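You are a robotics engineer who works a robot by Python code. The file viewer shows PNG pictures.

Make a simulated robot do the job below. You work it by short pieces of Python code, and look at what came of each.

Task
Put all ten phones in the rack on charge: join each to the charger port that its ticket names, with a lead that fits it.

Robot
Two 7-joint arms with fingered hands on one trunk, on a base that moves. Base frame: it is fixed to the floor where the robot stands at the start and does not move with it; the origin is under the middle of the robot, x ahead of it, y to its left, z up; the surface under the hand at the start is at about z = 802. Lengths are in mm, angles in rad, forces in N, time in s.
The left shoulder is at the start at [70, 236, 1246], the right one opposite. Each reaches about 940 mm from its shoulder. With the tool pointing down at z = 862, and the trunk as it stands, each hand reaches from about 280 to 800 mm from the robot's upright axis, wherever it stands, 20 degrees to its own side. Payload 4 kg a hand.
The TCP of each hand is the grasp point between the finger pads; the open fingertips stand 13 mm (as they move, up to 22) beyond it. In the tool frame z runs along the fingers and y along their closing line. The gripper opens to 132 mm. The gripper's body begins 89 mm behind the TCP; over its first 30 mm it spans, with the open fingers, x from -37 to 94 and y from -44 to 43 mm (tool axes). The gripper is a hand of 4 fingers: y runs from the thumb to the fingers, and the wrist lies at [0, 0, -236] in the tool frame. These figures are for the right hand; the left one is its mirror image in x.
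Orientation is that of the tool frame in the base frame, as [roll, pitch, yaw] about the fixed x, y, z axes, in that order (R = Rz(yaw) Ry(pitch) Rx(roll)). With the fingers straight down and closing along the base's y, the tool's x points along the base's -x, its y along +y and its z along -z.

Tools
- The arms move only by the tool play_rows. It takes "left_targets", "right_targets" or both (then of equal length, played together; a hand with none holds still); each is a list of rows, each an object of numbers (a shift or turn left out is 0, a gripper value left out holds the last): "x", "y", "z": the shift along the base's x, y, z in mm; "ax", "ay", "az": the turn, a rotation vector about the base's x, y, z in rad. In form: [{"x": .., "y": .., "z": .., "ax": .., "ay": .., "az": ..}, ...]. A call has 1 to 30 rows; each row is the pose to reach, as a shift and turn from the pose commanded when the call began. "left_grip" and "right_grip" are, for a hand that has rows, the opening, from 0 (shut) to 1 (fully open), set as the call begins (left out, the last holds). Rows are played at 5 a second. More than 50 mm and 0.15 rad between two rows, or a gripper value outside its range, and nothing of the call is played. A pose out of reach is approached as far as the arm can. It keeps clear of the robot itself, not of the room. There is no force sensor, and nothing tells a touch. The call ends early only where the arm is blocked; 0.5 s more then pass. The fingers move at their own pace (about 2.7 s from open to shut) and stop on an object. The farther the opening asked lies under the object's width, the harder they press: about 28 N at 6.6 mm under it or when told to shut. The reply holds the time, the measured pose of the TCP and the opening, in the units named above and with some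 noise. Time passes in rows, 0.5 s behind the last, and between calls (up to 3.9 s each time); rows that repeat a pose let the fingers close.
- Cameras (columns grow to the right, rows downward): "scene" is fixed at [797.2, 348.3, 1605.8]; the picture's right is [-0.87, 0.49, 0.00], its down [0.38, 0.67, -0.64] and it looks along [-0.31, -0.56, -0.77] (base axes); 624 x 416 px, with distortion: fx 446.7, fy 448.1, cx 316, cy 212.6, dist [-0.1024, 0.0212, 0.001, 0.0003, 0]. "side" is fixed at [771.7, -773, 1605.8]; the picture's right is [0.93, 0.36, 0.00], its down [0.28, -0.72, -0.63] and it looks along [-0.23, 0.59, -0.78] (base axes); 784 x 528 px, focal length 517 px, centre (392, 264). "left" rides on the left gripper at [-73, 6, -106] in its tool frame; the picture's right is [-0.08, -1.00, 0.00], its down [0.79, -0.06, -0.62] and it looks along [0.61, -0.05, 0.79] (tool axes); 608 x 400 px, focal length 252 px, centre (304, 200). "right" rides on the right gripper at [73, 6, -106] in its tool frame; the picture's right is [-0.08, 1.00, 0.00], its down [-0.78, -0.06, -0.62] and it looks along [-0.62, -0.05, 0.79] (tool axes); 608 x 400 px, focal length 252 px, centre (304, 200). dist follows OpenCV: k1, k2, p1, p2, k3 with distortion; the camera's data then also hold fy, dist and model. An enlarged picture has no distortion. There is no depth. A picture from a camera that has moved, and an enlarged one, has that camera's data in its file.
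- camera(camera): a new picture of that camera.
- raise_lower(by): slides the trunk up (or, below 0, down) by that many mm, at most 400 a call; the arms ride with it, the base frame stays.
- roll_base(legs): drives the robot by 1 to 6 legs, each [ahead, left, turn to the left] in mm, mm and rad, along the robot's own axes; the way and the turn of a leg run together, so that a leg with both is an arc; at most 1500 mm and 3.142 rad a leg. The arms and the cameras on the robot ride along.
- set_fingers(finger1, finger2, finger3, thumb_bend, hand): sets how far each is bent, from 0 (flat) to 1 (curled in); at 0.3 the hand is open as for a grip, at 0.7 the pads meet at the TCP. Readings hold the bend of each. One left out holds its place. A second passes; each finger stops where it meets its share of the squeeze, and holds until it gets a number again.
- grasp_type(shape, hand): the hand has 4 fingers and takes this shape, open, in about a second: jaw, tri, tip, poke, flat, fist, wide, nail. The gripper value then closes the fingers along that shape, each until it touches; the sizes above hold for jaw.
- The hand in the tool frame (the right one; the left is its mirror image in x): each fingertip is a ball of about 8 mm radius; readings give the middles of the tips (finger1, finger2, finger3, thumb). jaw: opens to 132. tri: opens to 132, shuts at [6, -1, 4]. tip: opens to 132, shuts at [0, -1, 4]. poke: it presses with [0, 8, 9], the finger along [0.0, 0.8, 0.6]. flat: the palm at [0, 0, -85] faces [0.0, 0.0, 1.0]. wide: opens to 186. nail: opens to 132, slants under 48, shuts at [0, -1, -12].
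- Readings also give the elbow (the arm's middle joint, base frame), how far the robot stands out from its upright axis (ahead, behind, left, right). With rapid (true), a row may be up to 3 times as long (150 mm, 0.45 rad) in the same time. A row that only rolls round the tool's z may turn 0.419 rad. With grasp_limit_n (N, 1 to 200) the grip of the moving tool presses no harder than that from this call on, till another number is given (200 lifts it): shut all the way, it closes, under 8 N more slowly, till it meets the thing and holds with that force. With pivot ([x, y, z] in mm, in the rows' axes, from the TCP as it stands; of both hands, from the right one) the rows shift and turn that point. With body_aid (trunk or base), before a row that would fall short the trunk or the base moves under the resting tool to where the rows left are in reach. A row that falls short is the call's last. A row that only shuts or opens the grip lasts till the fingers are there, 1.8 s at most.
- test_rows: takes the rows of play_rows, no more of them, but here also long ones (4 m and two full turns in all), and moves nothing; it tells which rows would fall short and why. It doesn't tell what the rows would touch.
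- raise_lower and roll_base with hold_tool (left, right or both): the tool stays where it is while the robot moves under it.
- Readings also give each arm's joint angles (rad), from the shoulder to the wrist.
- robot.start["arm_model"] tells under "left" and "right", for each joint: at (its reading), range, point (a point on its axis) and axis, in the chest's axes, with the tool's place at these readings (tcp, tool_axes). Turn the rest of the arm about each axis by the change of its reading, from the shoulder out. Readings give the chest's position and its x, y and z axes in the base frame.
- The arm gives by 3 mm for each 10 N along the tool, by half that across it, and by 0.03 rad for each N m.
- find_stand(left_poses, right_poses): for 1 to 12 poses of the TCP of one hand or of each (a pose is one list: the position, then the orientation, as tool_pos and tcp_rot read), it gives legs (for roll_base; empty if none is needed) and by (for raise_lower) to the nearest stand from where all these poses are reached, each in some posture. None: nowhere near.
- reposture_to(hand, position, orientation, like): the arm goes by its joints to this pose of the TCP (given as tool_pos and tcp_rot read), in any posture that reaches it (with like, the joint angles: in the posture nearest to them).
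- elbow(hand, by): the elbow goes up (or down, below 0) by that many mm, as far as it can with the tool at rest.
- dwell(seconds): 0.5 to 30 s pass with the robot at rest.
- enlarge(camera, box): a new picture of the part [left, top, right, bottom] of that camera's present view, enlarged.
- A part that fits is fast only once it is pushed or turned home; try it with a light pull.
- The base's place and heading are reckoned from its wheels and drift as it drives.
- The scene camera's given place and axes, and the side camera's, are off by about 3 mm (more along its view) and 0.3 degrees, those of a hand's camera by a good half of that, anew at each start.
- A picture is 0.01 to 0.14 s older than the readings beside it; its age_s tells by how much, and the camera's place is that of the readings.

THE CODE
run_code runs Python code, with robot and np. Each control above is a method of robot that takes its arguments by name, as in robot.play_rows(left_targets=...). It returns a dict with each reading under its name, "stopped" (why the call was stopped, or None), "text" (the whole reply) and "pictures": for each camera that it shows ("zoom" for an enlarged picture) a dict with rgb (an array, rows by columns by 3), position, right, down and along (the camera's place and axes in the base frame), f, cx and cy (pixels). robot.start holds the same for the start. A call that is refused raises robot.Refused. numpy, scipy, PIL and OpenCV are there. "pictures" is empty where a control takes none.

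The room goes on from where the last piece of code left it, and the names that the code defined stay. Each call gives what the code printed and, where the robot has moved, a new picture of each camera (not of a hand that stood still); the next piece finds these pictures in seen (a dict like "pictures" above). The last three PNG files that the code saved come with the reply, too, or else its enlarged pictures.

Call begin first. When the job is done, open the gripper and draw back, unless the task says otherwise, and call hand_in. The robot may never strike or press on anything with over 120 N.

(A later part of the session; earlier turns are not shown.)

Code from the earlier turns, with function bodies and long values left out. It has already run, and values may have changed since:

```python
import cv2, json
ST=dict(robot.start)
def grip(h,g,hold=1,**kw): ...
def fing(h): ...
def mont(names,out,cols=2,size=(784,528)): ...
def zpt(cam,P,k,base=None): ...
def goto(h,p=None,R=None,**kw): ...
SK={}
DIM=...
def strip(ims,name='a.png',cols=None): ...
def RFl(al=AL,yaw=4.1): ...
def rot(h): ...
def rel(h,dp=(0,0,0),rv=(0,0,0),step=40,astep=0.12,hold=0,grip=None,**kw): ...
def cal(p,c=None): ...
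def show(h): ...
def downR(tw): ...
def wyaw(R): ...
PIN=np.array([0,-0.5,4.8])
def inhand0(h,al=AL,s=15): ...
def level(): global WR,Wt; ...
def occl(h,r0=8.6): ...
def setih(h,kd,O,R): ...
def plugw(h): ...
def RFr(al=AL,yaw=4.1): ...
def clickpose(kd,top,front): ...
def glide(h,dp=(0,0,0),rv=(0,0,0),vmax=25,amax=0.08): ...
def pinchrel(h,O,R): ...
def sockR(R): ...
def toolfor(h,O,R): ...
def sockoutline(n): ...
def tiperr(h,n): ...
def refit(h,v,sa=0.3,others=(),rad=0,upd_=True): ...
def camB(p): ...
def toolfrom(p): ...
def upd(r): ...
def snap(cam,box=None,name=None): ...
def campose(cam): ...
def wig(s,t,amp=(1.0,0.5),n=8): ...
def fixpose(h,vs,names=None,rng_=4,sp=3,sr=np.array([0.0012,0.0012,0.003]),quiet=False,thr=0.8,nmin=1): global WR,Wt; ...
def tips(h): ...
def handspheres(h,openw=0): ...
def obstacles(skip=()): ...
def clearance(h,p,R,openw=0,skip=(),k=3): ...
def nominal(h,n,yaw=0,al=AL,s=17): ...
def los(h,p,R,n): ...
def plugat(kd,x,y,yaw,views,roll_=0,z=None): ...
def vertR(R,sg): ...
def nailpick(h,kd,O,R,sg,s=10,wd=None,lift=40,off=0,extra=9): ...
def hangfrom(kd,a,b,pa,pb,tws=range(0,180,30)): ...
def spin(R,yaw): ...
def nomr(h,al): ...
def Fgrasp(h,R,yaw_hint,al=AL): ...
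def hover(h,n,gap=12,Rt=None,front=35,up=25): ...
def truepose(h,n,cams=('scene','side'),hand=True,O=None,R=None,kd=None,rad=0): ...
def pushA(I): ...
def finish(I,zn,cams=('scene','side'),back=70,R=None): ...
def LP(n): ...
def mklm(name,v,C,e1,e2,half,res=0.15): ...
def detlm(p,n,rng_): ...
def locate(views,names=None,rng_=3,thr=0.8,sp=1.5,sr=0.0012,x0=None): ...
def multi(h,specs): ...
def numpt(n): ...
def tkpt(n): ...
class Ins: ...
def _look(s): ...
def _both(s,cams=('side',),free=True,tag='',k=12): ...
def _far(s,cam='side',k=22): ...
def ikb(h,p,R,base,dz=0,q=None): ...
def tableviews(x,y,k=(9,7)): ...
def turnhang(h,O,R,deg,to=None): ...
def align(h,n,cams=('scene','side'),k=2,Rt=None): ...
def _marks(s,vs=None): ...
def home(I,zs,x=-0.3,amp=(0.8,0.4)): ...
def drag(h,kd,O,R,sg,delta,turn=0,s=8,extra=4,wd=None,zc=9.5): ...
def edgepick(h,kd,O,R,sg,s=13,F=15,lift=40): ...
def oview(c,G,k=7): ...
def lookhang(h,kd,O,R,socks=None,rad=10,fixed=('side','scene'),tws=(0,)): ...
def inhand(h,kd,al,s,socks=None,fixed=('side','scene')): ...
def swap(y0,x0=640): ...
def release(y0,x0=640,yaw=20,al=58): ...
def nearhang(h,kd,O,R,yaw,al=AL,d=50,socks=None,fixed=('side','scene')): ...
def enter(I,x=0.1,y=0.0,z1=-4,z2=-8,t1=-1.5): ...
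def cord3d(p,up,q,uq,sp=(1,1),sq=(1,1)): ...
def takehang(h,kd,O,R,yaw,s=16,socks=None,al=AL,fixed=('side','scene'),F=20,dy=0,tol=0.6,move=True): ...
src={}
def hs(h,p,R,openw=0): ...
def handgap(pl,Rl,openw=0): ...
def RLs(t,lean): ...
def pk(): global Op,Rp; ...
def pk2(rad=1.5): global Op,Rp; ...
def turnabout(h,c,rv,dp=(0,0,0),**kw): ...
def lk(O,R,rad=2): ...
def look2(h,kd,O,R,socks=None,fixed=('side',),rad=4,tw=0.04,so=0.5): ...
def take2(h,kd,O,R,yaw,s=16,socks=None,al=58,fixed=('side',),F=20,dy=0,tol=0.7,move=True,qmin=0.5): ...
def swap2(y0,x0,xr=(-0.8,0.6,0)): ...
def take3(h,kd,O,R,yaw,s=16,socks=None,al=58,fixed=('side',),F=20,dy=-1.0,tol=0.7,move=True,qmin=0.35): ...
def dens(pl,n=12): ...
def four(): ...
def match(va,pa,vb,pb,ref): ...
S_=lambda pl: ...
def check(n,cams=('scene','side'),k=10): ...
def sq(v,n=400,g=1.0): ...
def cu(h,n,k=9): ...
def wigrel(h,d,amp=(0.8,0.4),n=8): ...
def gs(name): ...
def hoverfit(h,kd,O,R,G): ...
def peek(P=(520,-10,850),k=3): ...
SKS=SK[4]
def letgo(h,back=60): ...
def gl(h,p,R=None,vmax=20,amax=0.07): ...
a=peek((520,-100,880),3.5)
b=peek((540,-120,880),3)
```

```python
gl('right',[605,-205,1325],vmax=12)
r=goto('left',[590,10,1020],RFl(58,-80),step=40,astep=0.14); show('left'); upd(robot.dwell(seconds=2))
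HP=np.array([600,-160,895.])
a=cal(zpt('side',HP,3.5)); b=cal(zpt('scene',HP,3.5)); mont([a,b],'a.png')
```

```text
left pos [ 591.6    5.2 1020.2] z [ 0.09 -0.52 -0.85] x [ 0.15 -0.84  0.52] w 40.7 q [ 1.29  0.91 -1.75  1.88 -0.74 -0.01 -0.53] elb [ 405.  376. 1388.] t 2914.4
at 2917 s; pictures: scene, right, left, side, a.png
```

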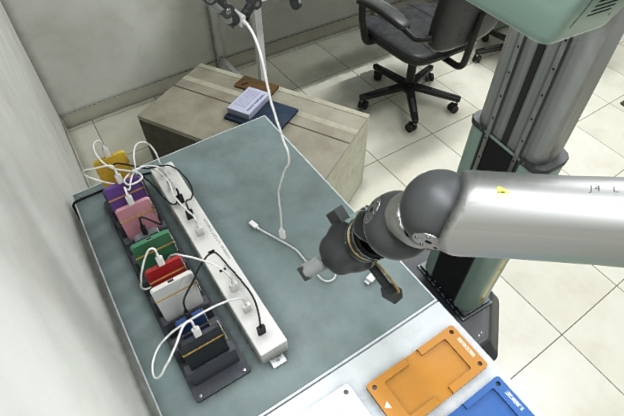

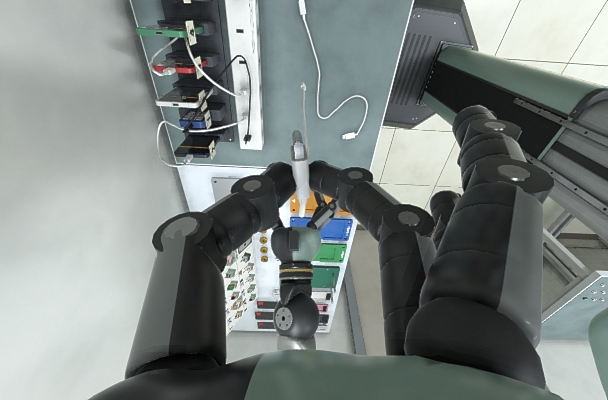

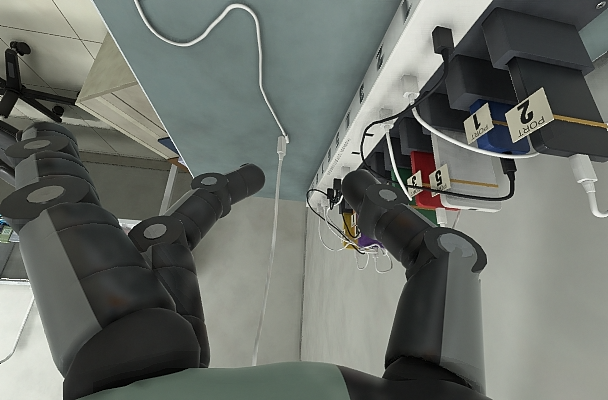

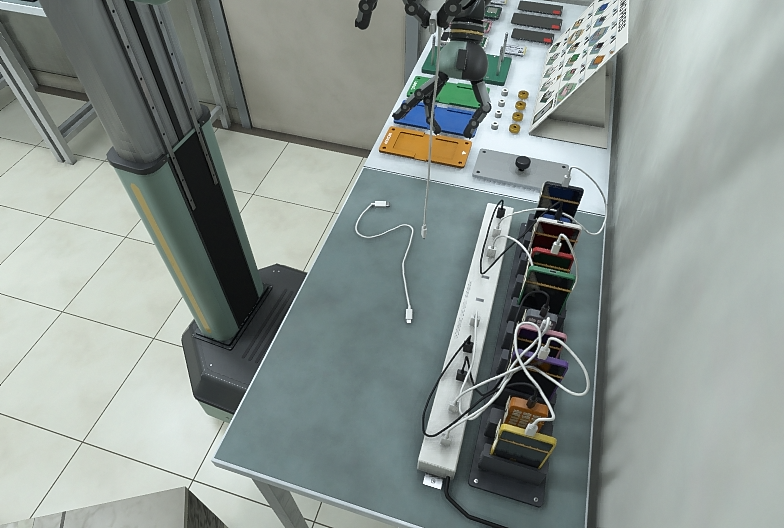

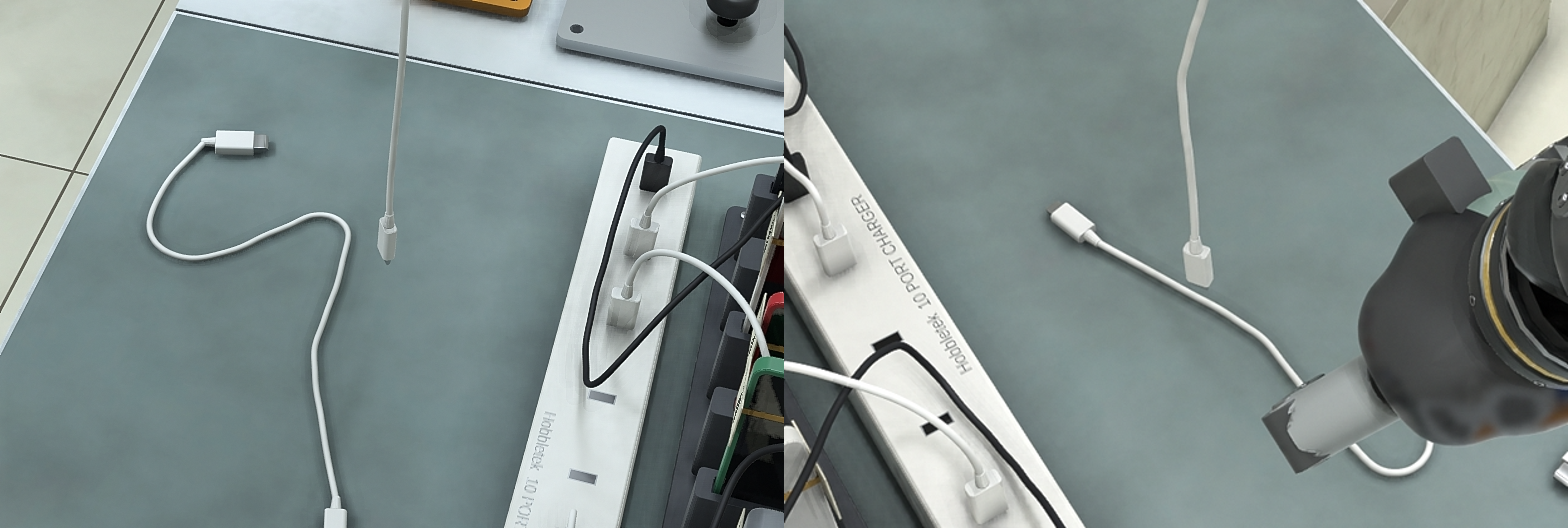

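```python
O,R,ims=hangfrom('C',a,b,(388,242),(1199-784,264)); yw=wyaw(R); yw=yw-180 if yw>20 else yw; print(O,R[:,0],yw)
if -126<yw<20:
    res=nearhang('left','C',O,R,yw,al=58,d=30,socks=SKS,fixed=('side',))
    if res: O,R,i2=res; print(O,R[:,0],wyaw(R)); strip(ims+i2)
else: strip(ims)
fing('right'); fing('left')
```

```text
fit [ 593.62 -147.87  889.66] axis [-0.01 -0.01 -1.  ] wyaw -48.6 [(78, 0.81), (82, 0.74)] offs [0.2]
[ 593.62 -147.87  889.66] [-0.01 -0.01 -1.  ] -48.57180306918836
left pos [ 573.6 -124.5  909.4] z [ 0.27 -0.46 -0.85] x [ 0.57 -0.63  0.52] w 40.7 q [ 1.    0.55 -1.76  1.73 -0.49 -0.49 -0.11] elb [ 436.  282. 1283.] t 2920.7
fixpose [0. 0. 0.] [0. 0. 0.] 0 [] NOT APPLIED
fit [ 597.41 -150.2   889.09] axis [-0.01  0.02 -1.  ] wyaw -49.6 [(105, 0.81), (76, 0.92)] offs [0.1]
[ 597.41 -150.2   889.09] [-0.01  0.02 -1.  ] -49.61258135682736
right tip w 2.3 bend [0.26, 0.7, 0.26, 0.68] tips [[22.9, 78.9, 3.7], [-0.2, 7.9, 5.2], [-23.5, 77.9, 2.2], [-0.8, -10.8, 3.3]] t 2921.7
left tip w 40.7 bend [0.01, 0.58, 0.01, 0.58] tips [[-24.1, 103.1, -13.2], [-0.5, 28.0, 4.6], [22.7, 102.8, -12.2], [-0.5, -29.2, 3.8]] t 2921.7
at 2922 s; pictures: scene, left, side, a.png
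```

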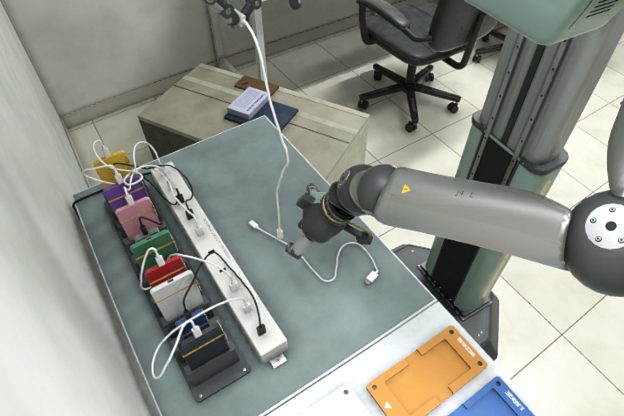

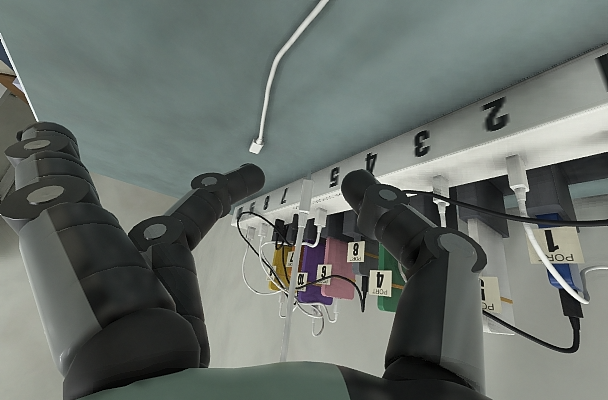

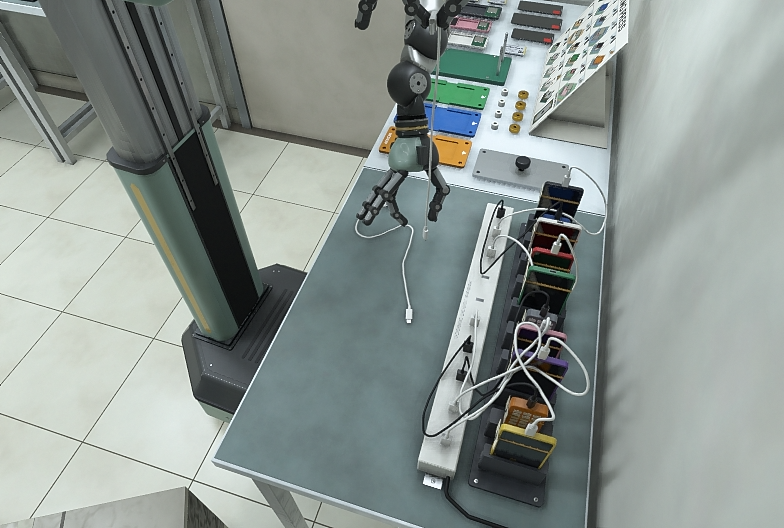

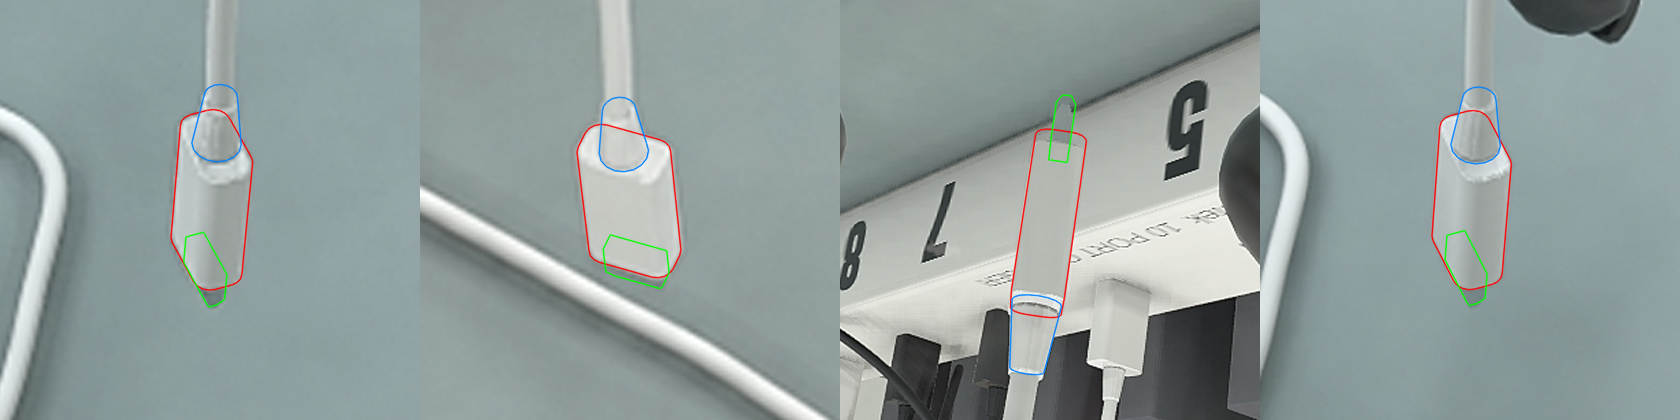

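```python
ok=take3('left','C',O,R,-50,s=15.5,socks=SK[5],fixed=('side',),dy=-1.5); print(ok)
```

```text
fixpose [0. 0. 0.] [0. 0. 0.] 0 [] NOT APPLIED
 fit [ 597.3 -151.1  889. ] [-0.01  0.03 -1.  ] -50.1 [(102, 0.84), (78, 0.9)]
 pinch error 0 [-0.48  0.05  0.25]
left tip w 11.3 bend [0.02, 0.67, 0.01, 0.66] tips [[-23.4, 100.4, -9.9], [0.5, 12.8, 5.5], [23.1, 101.8, -11.8], [-0.2, -15.9, 2.8]] t 2925.8
fixpose [0. 0. 0.] [0. 0. 0.] 0 [] NOT APPLIED
 fit [ 596.7 -151.1  888.8] [ 0.05  0.11 -0.99] -49.7 [(92, 0.83), (59, 0.64)]
 pinch error 1 [-0.53 -0.02 -1.81]
fixpose [0. 0. 0.] [0. 0. 0.] 0 [] NOT APPLIED
 fit [ 595.  -151.   888.4] [ 0.07  0.05 -1.  ] -49.6 [(92, 0.83), (59, 0.66)]
 pinch error 1 [ 0.72  1.24 -1.88]
fixpose [0. 0. 0.] [0. 0. 0.] 0 [] NOT APPLIED
 fit [ 592.7 -151.   887.8] [ 0.09  0.02 -1.  ] -52.3 [(97, 0.82), (59, 0.76)]
 pinch error 1 [ 0.25  2.75 -1.72]
fixpose [0. 0. 0.] [0. 0. 0.] 0 [] NOT APPLIED
 fit [ 590.6 -151.7  888.9] [ 0.09  0.01 -1.  ] -49.2 [(87, 0.21), (61, 0.11)]
 pinch error 1 [ 0.24  0.1  -2.31]
poor fit
None
at 2938 s; pictures: scene, left, side, a.png
```

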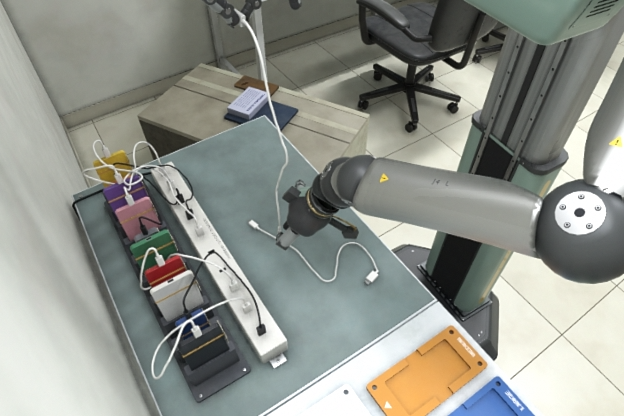

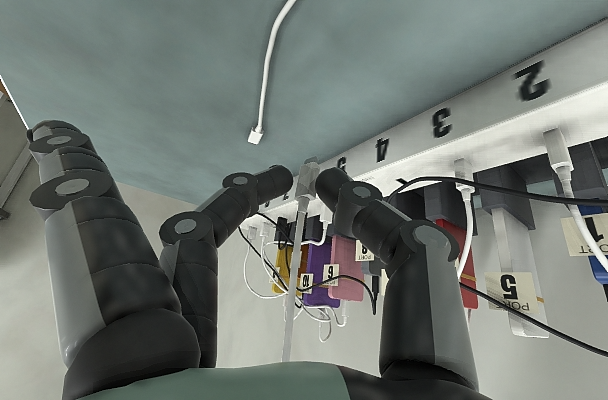

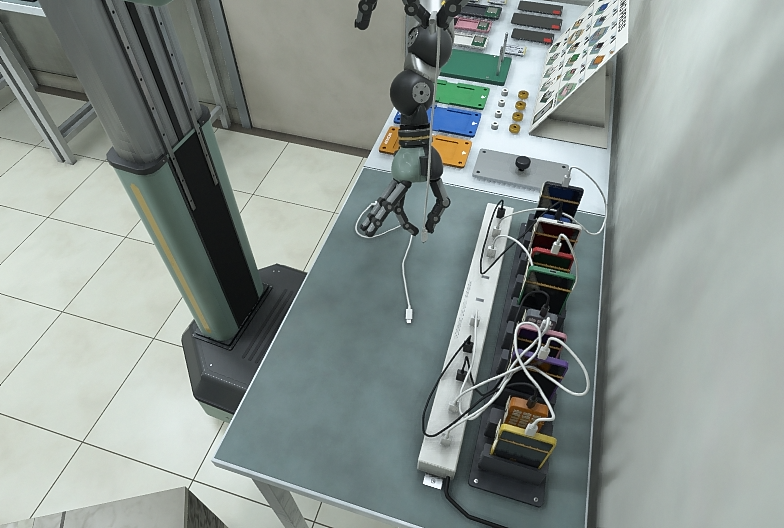

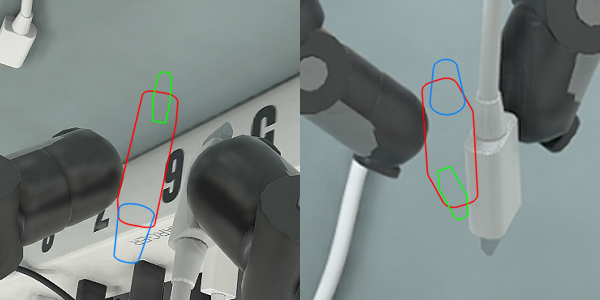

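```python
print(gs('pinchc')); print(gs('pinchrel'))
zt=rot('left')[:,2]; hz=zt*[1,1,0]; hz/=np.linalg.norm(hz)
grip('left',0.25,hold=4,grasp_limit_n=200); rel('left',-hz*28+[5,3,0],step=8); upd(robot.dwell(seconds=4))
O=np.array([597.3,-151.1,889.]); R=downR(-50)
O,R,i2=lookhang('left','C',O,R,socks=None,fixed=('side',),tws=(0,-20,20)); strip(i2)
```

```text
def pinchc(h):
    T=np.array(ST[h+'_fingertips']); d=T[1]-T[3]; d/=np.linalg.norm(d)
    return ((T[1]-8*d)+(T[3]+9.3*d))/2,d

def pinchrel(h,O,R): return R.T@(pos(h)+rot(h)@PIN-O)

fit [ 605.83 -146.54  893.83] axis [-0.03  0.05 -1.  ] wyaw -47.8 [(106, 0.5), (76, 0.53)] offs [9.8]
at 2951 s; pictures: scene, left, side, a.png
```

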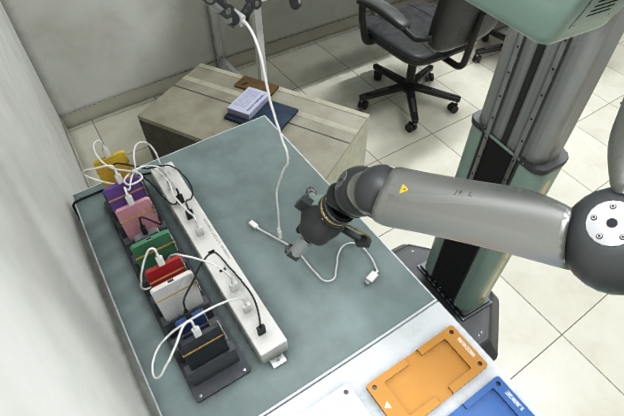

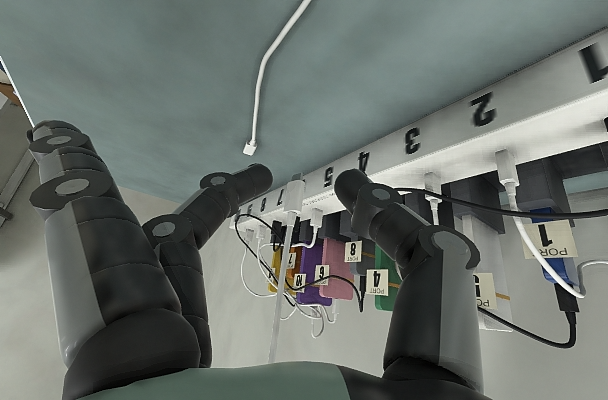

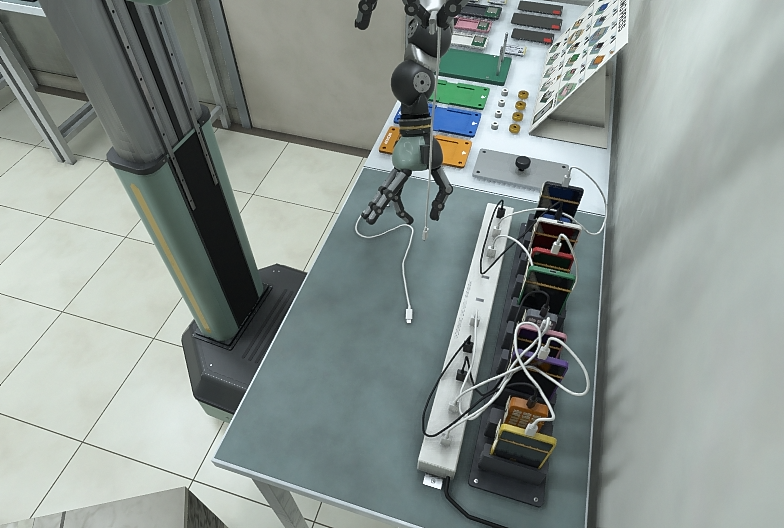

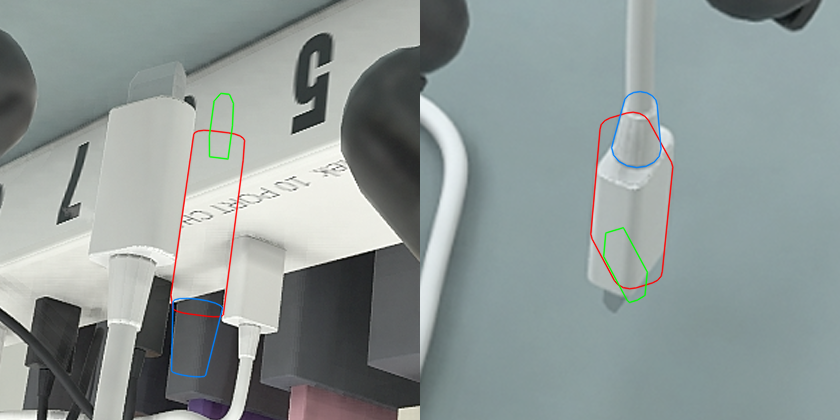

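```python
O=np.array([597.3,-151.1,889.]); R=downR(-100)
O,R,i2=lookhang('left','C',O,R,socks=None,fixed=('side','scene'),tws=(0,-15,15),rad=4); yw=wyaw(R); yw=yw-180 if yw>20 else yw; print(yw); strip(i2)
```

```text
fit [ 598.06 -152.07  889.87] axis [-0.01  0.   -1.  ] wyaw 81.3 [(112, 0.82), (77, 0.75), (74, 0.91)] offs [0.1, 0.6]
-98.66275598117727
at 2951 s; pictures: a.png
```

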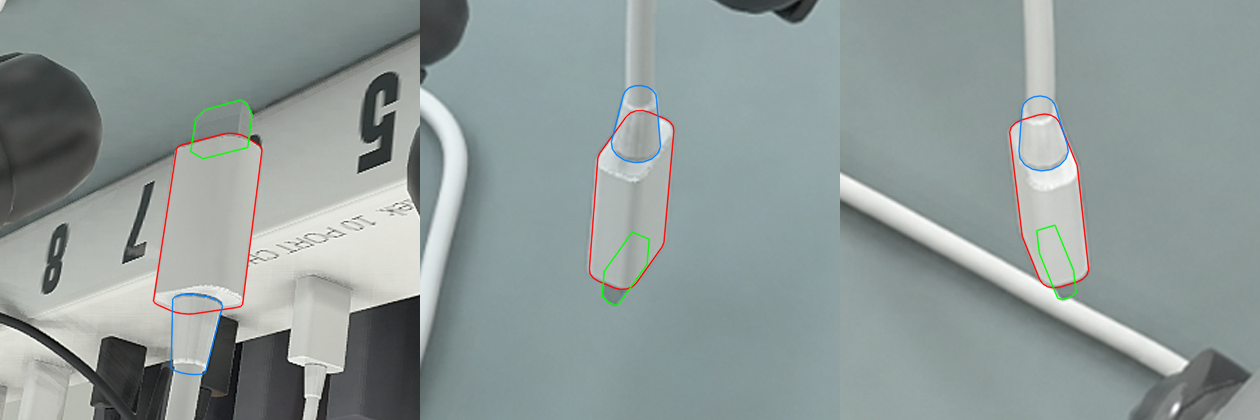

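```python
def take4(h,kd,O,R,yaw,s=16,socks=None,al=58,fixed=('side',),F=20,dy=-1.0,tol=0.7,move=True,qmin=0.35):
    Rg=Fgrasp(h,R,yaw,al); G=O-s*R[:,0]; hz=Rg[:,2]-R[:,0]*(Rg[:,2]@R[:,0]); sg=np.sign(hz@R[:,1]); T=DIM[kd]['T']; Rk=R.copy()
    if move:
        r=goto(h,G+dy*sg*R[:,1]-Rg@PIN,Rg,step=10,astep=0.05,hold=2,grip=0.2,grasp_limit_n=200)
        if not r['ok']: return None
    upd(robot.dwell(seconds=1)); stage=0
    for i in range(8):
        O,R,q,ims=look2(h,kd,O,R,socks,fixed,rad=4 if stage==0 else 2)
        wv=Rk[:,1]-R[:,0]*(Rk[:,1]@R[:,0]); wv/=np.linalg.norm(wv); R=np.c_[R[:,0],wv,np.cross(R[:,0],wv)]
        e=pinchrel(h,O,R)+[s,-dy*sg,0]-R.T@rot(h)[:,1]*(-0.6); print(' pinch error',stage,e*[1,sg,1])
        if q[0][1]<qmin or max(x[1] for x in q[1:])<0.35: print('poor fit'); strip(ims); return None
        if stage==0 and abs(e[0])<1.6 and abs(e[1])<1.0+0.1*i and abs(e[2])<0.9+0.05*i:
            stage=1; grip(h,(T+5)/132,hold=6,grasp_limit_n=200); fing(h); continue
        if stage==1:
            if abs(e[0])<2.0 and abs(e[1])<tol+0.2*i and abs(e[2])<2.2: break
            e[2]=0
        if np.abs(e).max()>7 or i==7: print('too far off'); strip(ims); return None
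        rel(h,-R@e*0.8,hold=3)
    grip(h,(T-4)/132,hold=6); fing(h); ims=ims[:2]+inhand(h,kd,al,s-e[0],socks=socks,fixed=fixed)[:1]
    grip(h,0.0,hold=4,grasp_limit_n=10); grip(h,0.0,hold=4,grasp_limit_n=F); fing(h); upd(robot.set_fingers(finger1=0.0,finger3=0.0,hand=h))
    Tp=np.array(ST[h+'_fingertips']); gap=np.linalg.norm(Tp[1]-Tp[3]); print(' tip gap',gap.round(1))
    i2=inhand(h,kd,al,s-e[0]-1,socks=socks,fixed=fixed); level()
    strip([cv2.resize(x,(300,300)) for x in ims+i2]); return gap>16.5
rel('left',-hz*15+[0,15,0],step=10)
res=nearhang('left','C',O,R,yw,al=58,d=30,socks=SKS,fixed=('side',))
if res:
    O,R,i2=res; yw=wyaw(R); yw=yw-180 if yw>20 else yw; print(O,R[:,0],yw)
    ok=take4('left','C',O,R,yw,s=15.5,socks=SKS,fixed=('side',),dy=-1.5); print(ok)
```

```text
left pos [ 603.2 -119.5  909.7] z [-0.17 -0.5  -0.85] x [-0.12 -0.84  0.52] w 32.4 q [ 1.23  0.34 -1.93  1.27 -0.71  0.29 -0.79] elb [ 494.  211. 1337.] t 2954.8
fit [ 597.6  -151.85  889.64] axis [-0.01  0.   -1.  ] wyaw 76.4 [(104, 0.95), (73, 0.84)] offs [0.6]
[ 597.6  -151.85  889.64] [-0.01  0.   -1.  ] -103.60033453602563
 fit [ 597.4 -151.8  889.8] [-0.01 -0.   -1.  ] 81.2 [(101, 0.93), (77, 0.52)]
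 pinch error 0 [ 0.19 -0.74  0.85]
left tip w 6.9 bend [0.05, 0.69, 0.05, 0.67] tips [[-22.9, 99.3, -9.2], [-0.1, 9.3, 4.8], [22.3, 98.4, -8.6], [0.0, -14.4, 3.7]] t 2960.7
 fit [ 597.7 -152.6  888.2] [ 0.04 -0.02 -1.  ] 78.1 [(85, 0.79), (62, 0.79)]
 pinch error 1 [-1.39 -1.24  0.5 ]
 fit [ 597.3 -152.3  889.7] [-0.01 -0.03 -1.  ] 78.4 [(101, 0.94), (62, 0.66)]
 pinch error 1 [1.32 1.   0.86]
left tip w 5.1 bend [0.21, 0.71, 0.21, 0.68] tips [[-22.9, 82.5, 2.2], [-0.3, 6.6, 4.7], [23.9, 83.1, 2.2], [-0.4, -11.0, 3.7]] t 2964.0
fit [ 596.86 -150.9   888.91] axis [-0.02 -0.02 -1.  ] wyaw 77.5 [(61, 0.89), (38, 0.74)] offs [0.5]
 pinch at [-14.9    0.67  -0.4 ] in tool [-8.13 -1.19 17.29] [-0.51 -0.08  0.86] [0.02 0.99 0.1 ]
left tip w 5.3 bend [0.27, 0.71, 0.26, 0.69] tips [[-22.6, 76.7, 2.1], [-0.1, 7.0, 4.5], [22.6, 78.0, 4.5], [0.0, -9.5, 1.9]] t 2965.9
 tip gap 16.7
fit [ 596.56 -150.42  889.4 ] axis [-0.03 -0.03 -1.  ] wyaw 77.9 [(59, 0.92), (36, 0.72)] offs [0.3]
 pinch at [-14.39   1.22  -0.77] in tool [-8.18 -0.7  16.71] [-0.5  -0.07  0.86] [0.03 0.99 0.1 ]
True
at 2967 s; pictures: scene, left, side, a.png
```

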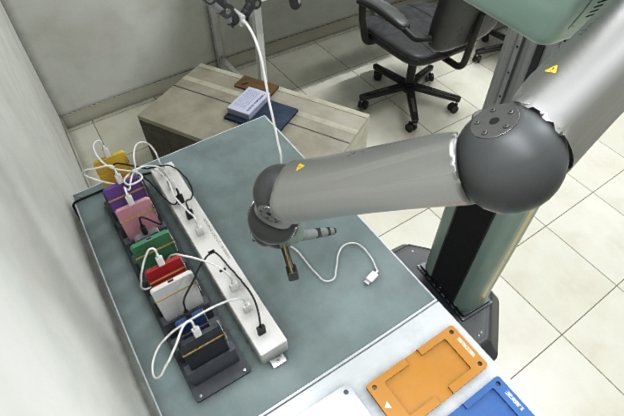

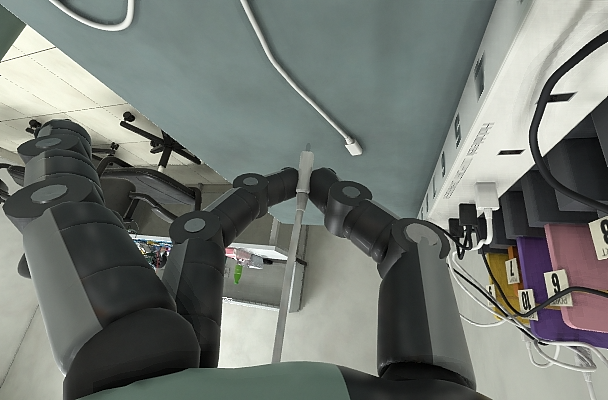

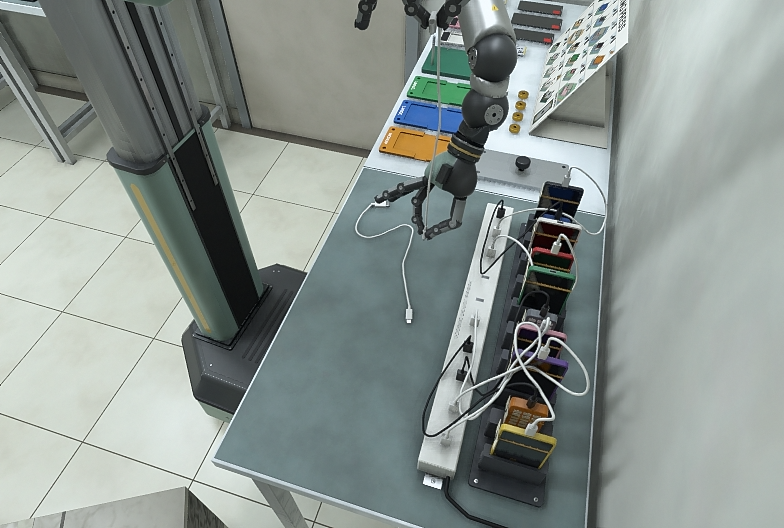

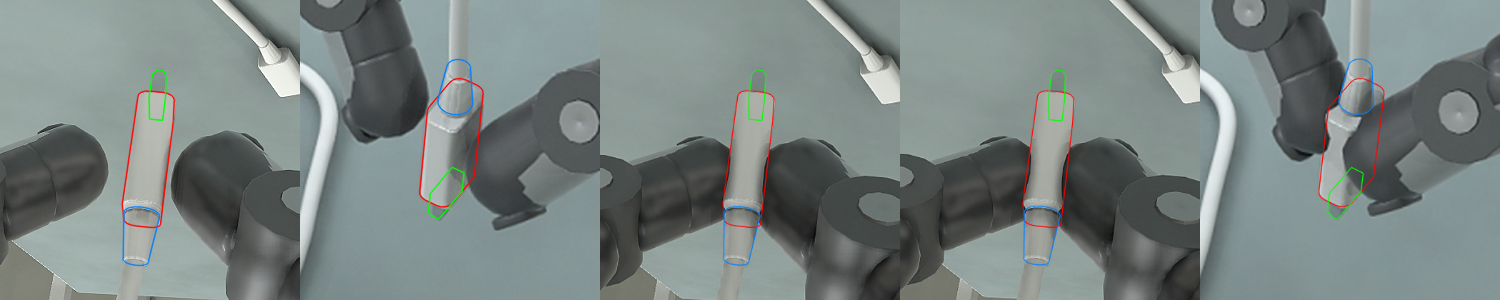

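```python
O,R=plugw('left'); zt=rot('left')[:,2]; hz=zt*[1,1,0]; hz/=np.linalg.norm(hz)
grip('left',0.2,hold=6,grasp_limit_n=200); rel('left',-hz*2,hold=2); upd(robot.dwell(seconds=2))
O,R,q,ims=look2('left','C',O,R,SKS,('side',),rad=3,tw=0.15); yw=wyaw(R); yw=yw-180 if yw>20 else yw; print(yw)
ok=take4('left','C',O,R,yw,s=15.5,socks=SKS,fixed=('side',),dy=-1.8); print(ok)
```

```text
fit [ 596.3 -150.1  891.8] [ 0.    0.01 -1.  ] 85.1 [(104, 0.38), (81, 0.42)]
-94.91939243488872
 fit [ 596.4 -149.5  890.8] [-0.01  0.02 -1.  ] 87.5 [(101, 0.36), (80, 0.4)]
 pinch error 0 [-1.61 -0.36  0.93]
 fit [ 597.  -150.   890.3] [-0.01  0.04 -1.  ] -89.8 [(104, 0.38), (75, 0.44)]
 pinch error 0 [-0.66  0.63  0.46]
left tip w 9.6 bend [0.05, 0.68, 0.08, 0.67] tips [[-23.2, 97.7, -7.3], [0.6, 12.0, 5.2], [22.9, 96.2, -7.1], [0.7, -13.1, 3.4]] t 2977.6
 fit [ 595.  -145.8  890.6] [ 0.02  0.09 -1.  ] 86.5 [(93, 0.24), (52, 0.4)]
 pinch error 1 [-0.69  3.7  -2.48]
poor fit
None
at 2979 s; pictures: scene, left, side, a.png
```

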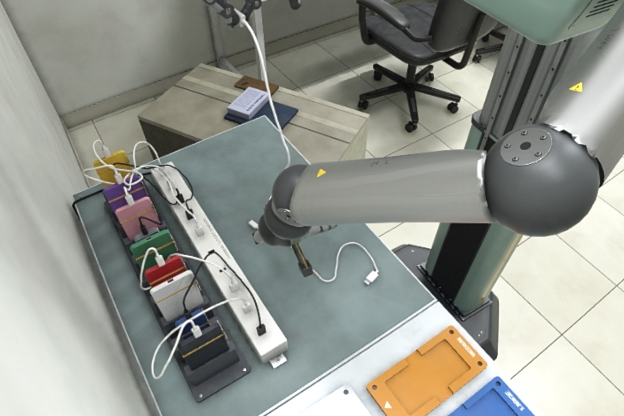

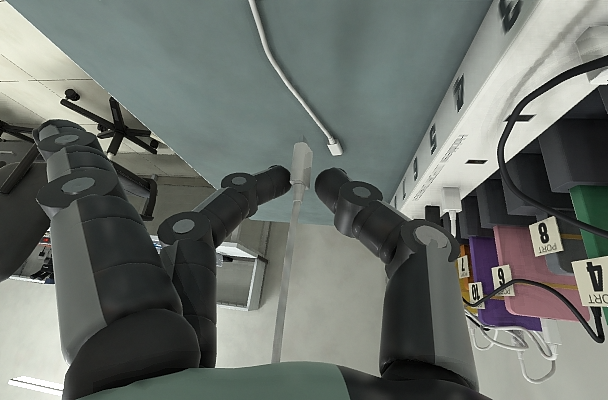

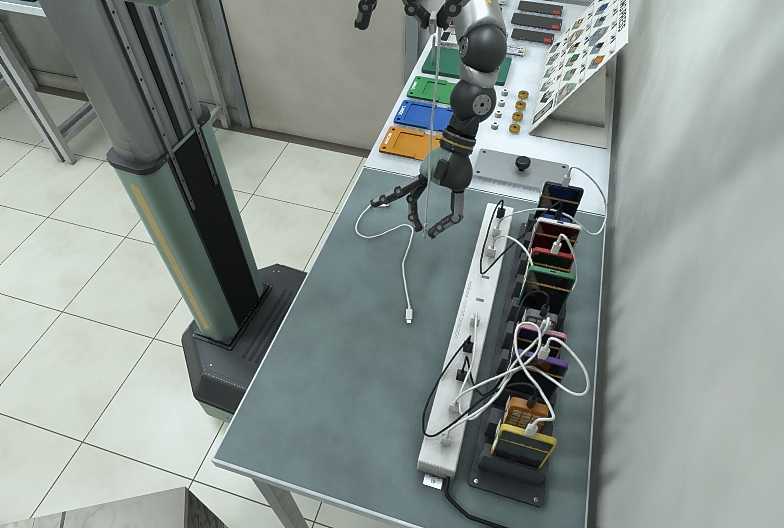

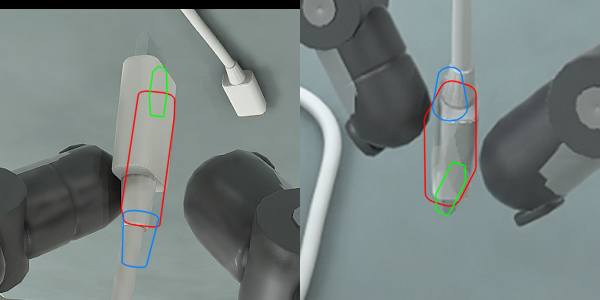

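```python
grip('left',0.3,hold=6,grasp_limit_n=200); zt=rot('left')[:,2]; hz=zt*[1,1,0]; hz/=np.linalg.norm(hz)
rel('left',-hz*32,step=8); upd(robot.dwell(seconds=5))
O=np.array([597.5,-151.5,889.5]); R=downR(-90)
O,R,i2=lookhang('left','C',O,R,socks=SKS,fixed=('side',),tws=(0,-30,30,60,-60,90),rad=4); yw=wyaw(R); yw=yw-180 if yw>20 else yw; print(yw); strip(i2)
```

```text
fit [ 595.81 -147.62  888.99] axis [-0.01 -0.02 -1.  ] wyaw -64.9 [(106, 0.91), (76, 0.88)] offs [0.9]
-64.87181616319006
at 2987 s; pictures: scene, left, side, a.png
```

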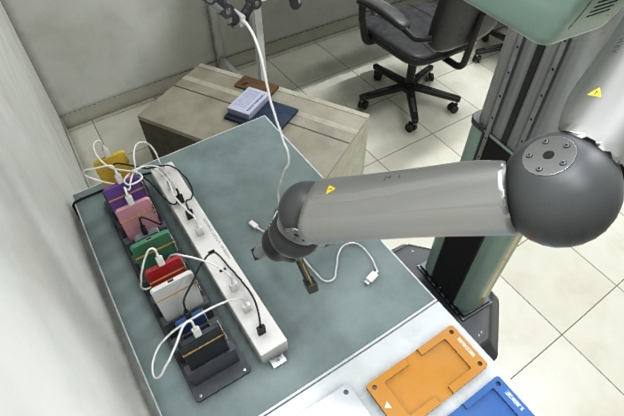

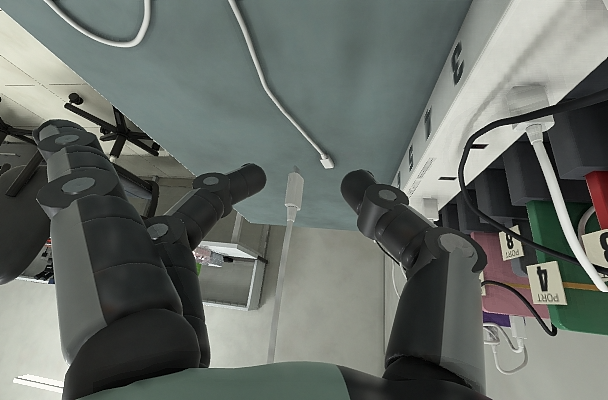

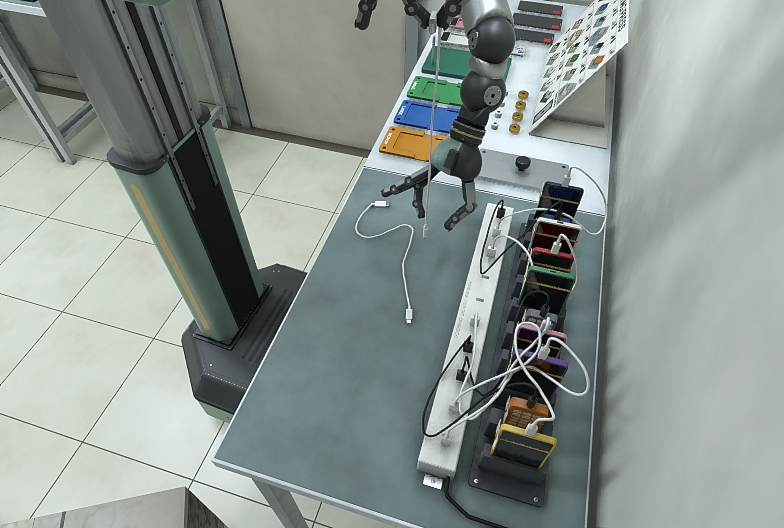

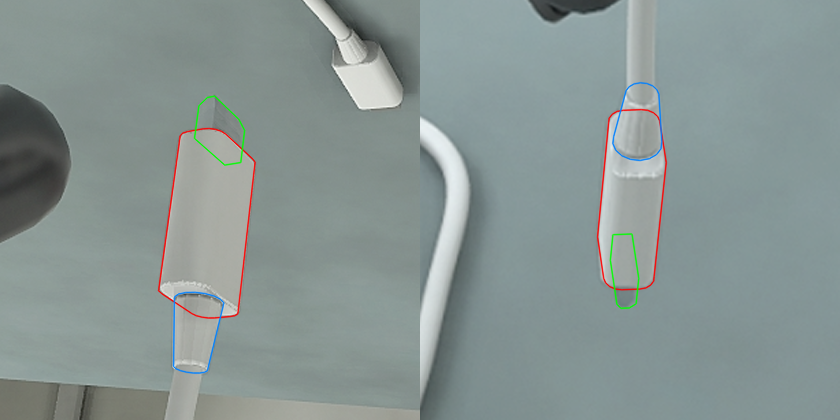

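```python
res=nearhang('left','C',O,R,yw,al=58,d=30,socks=SK[5],fixed=('side',))
if res:
    O,R,i2=res; yw=wyaw(R); yw=yw-180 if yw>20 else yw; print(O,R[:,0],yw)
    ok=take4('left','C',O,R,yw,s=15.5,socks=SK[5],fixed=('side',),dy=-1.6,qmin=0.55); print(ok)
```

```text
left pos [ 582.7 -116.3  907.9] z [ 0.13 -0.54 -0.83] x [ 0.37 -0.75  0.54] w 40.1 q [ 1.06  0.56 -1.78  1.62 -0.52 -0.21 -0.34] elb [ 448.  280. 1298.] t 2989.9
fixpose [0. 0. 0.] [0. 0. 0.] 0 [] NOT APPLIED
fit [ 597.67 -150.04  889.06] axis [-0.02  0.   -1.  ] wyaw -64.1 [(104, 0.95), (75, 0.88)] offs [0.1]
[ 597.67 -150.04  889.06] [-0.02  0.   -1.  ] -64.05233727048488
fixpose [0. 0. 0.] [0. 0. 0.] 0 [] NOT APPLIED
 fit [ 598.6 -152.3  890.4] [-0.01  0.   -1.  ] -65.4 [(101, 0.77), (75, 0.85)]
 pinch error 0 [-0.11 -2.62  0.58]
fixpose [0. 0. 0.] [0. 0. 0.] 0 [] NOT APPLIED
 fit [ 598.4 -151.6  889.7] [-0.01 -0.   -1.  ] -63.5 [(100, 0.89), (75, 0.81)]
 pinch error 0 [-0.64 -0.6  -0.24]
left tip w 11.6 bend [0.0, 0.66, 0.01, 0.66] tips [[-22.7, 103.3, -13.2], [-0.2, 13.5, 6.2], [22.7, 102.0, -10.7], [0.0, -16.3, 3.5]] t 2996.2
 fit [ 597.1 -150.7  888.9] [-0.04  0.07 -1.  ] -62.3 [(104, 0.93), (73, 0.38)]
 pinch error 1 [-0.7  -0.77 -0.9 ]
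left tip w 5.3 bend [0.18, 0.7, 0.19, 0.69] tips [[-23.6, 83.6, 1.9], [0.1, 7.7, 4.1], [22.8, 84.9, 0.5], [-0.1, -11.1, 2.1]] t 2998.6
fit [ 595.46 -145.96  886.59] axis [-0.03  0.01 -1.  ] wyaw -61.9 [(74, 0.93), (43, 0.77)] offs [0.0]
 pinch at [-18.73   3.65  -0.5 ] in tool [-13.08  -1.02  18.7 ] [-0.53 -0.07  0.84] [0.03 0.99 0.1 ]
left tip w 5.3 bend [0.14, 0.71, 0.27, 0.69] tips [[-23.4, 89.3, -0.8], [0.1, 7.7, 4.1], [23.0, 77.4, 4.8], [-0.7, -10.3, 3.0]] t 3000.6
 tip gap 18.1
fit [ 596.44 -148.24  889.51] axis [-0.03  0.02 -1.  ] wyaw -61.8 [(65, 0.46), (40, 0.7)] offs [0.3]
 pinch at [-15.84   1.08  -0.8 ] in tool [-9.48 -0.76 17.55] [-0.54 -0.07  0.84] [0.03 0.99 0.11]
True
at 3002 s; pictures: scene, left, side, a.png
```

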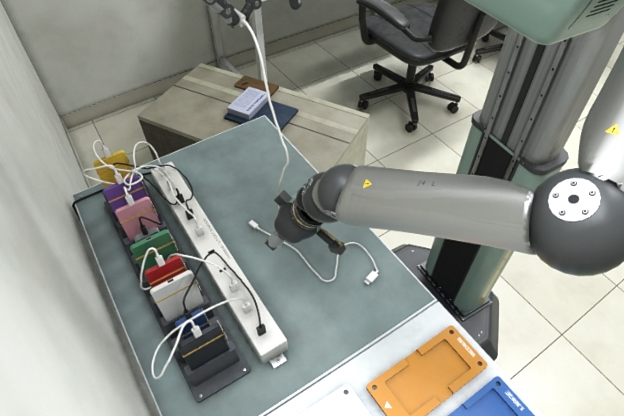

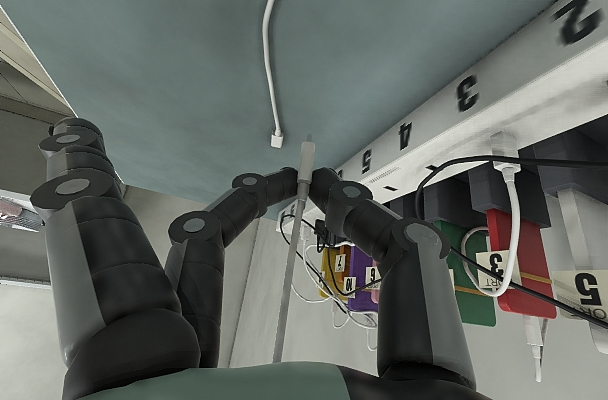

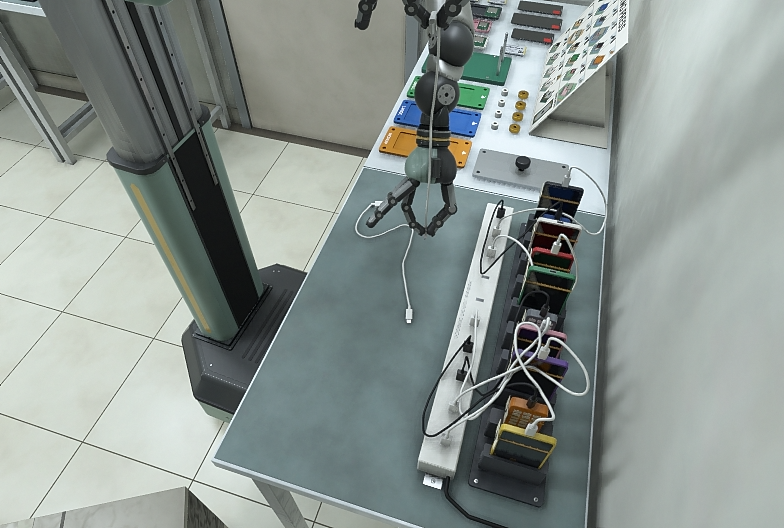

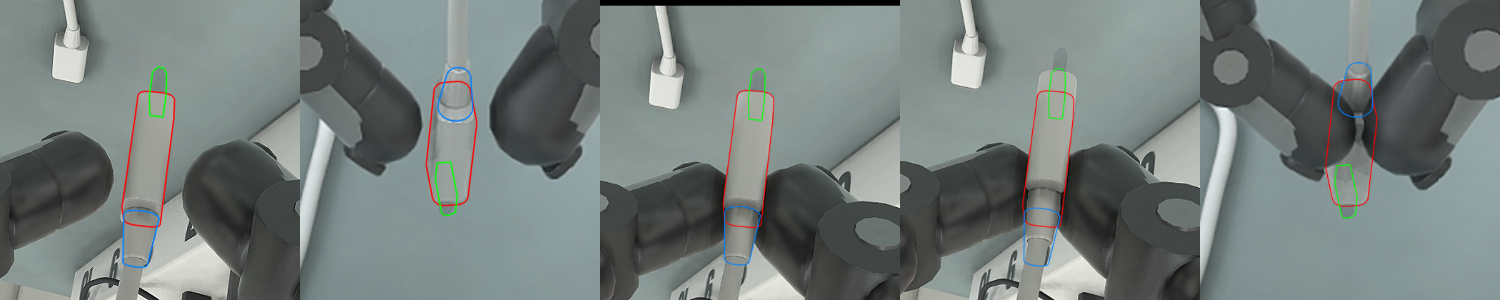

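```python
grip('left',0.3,hold=8,grasp_limit_n=200); zt=rot('left')[:,2]; hz=zt*[1,1,0]; hz/=np.linalg.norm(hz)
rel('left',-hz*36,step=8); upd(robot.dwell(seconds=6))
O=np.array([597.5,-151,889.5]); R=downR(-65)
O,R,i2=lookhang('left','C',O,R,socks=SK[5],fixed=('side','scene'),tws=(0,-30,30,60,-60,90),rad=4); yw=wyaw(R); yw=yw-180 if yw>20 else yw; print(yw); strip(i2)
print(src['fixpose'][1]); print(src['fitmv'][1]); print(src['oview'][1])
```

```text
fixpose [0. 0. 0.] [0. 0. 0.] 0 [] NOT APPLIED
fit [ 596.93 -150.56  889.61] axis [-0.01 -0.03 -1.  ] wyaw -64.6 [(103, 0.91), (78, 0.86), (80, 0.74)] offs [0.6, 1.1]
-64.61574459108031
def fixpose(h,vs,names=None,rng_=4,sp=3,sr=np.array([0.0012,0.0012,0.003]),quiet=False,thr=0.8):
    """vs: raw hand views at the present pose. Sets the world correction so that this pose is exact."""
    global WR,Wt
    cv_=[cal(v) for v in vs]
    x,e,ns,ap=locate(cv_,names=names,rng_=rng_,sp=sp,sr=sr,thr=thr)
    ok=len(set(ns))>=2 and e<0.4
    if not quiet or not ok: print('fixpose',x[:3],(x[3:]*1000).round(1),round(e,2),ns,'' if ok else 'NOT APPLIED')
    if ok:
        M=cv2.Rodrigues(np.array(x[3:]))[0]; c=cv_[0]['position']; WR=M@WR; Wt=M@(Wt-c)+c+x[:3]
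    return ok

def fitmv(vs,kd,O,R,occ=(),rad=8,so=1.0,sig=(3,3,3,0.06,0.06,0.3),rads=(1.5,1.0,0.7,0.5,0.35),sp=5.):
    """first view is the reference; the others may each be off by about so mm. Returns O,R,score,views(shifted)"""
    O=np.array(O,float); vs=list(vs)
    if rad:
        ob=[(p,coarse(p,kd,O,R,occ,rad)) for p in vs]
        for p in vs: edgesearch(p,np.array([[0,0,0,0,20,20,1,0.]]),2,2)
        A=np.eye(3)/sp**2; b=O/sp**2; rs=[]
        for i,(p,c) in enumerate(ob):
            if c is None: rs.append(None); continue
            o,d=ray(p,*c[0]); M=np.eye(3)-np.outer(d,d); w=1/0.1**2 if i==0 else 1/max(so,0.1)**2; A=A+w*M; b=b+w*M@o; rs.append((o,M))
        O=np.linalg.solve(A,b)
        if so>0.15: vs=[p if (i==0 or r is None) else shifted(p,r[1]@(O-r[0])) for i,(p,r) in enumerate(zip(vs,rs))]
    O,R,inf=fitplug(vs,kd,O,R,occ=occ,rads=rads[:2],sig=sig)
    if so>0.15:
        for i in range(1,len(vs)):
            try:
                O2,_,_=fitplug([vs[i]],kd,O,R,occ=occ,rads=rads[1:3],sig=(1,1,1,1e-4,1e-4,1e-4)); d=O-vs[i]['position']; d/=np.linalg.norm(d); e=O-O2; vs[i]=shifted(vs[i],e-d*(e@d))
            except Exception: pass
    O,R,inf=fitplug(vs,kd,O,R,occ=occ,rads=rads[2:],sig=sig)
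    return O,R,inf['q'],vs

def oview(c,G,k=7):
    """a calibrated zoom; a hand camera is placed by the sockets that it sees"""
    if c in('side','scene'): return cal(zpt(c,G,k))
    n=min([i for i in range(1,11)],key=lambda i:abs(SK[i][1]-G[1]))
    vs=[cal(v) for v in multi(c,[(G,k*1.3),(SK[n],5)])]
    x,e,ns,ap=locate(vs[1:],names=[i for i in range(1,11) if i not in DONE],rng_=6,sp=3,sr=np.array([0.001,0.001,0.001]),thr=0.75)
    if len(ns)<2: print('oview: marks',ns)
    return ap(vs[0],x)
at 3012 s; pictures: scene, left, side, a.png
```

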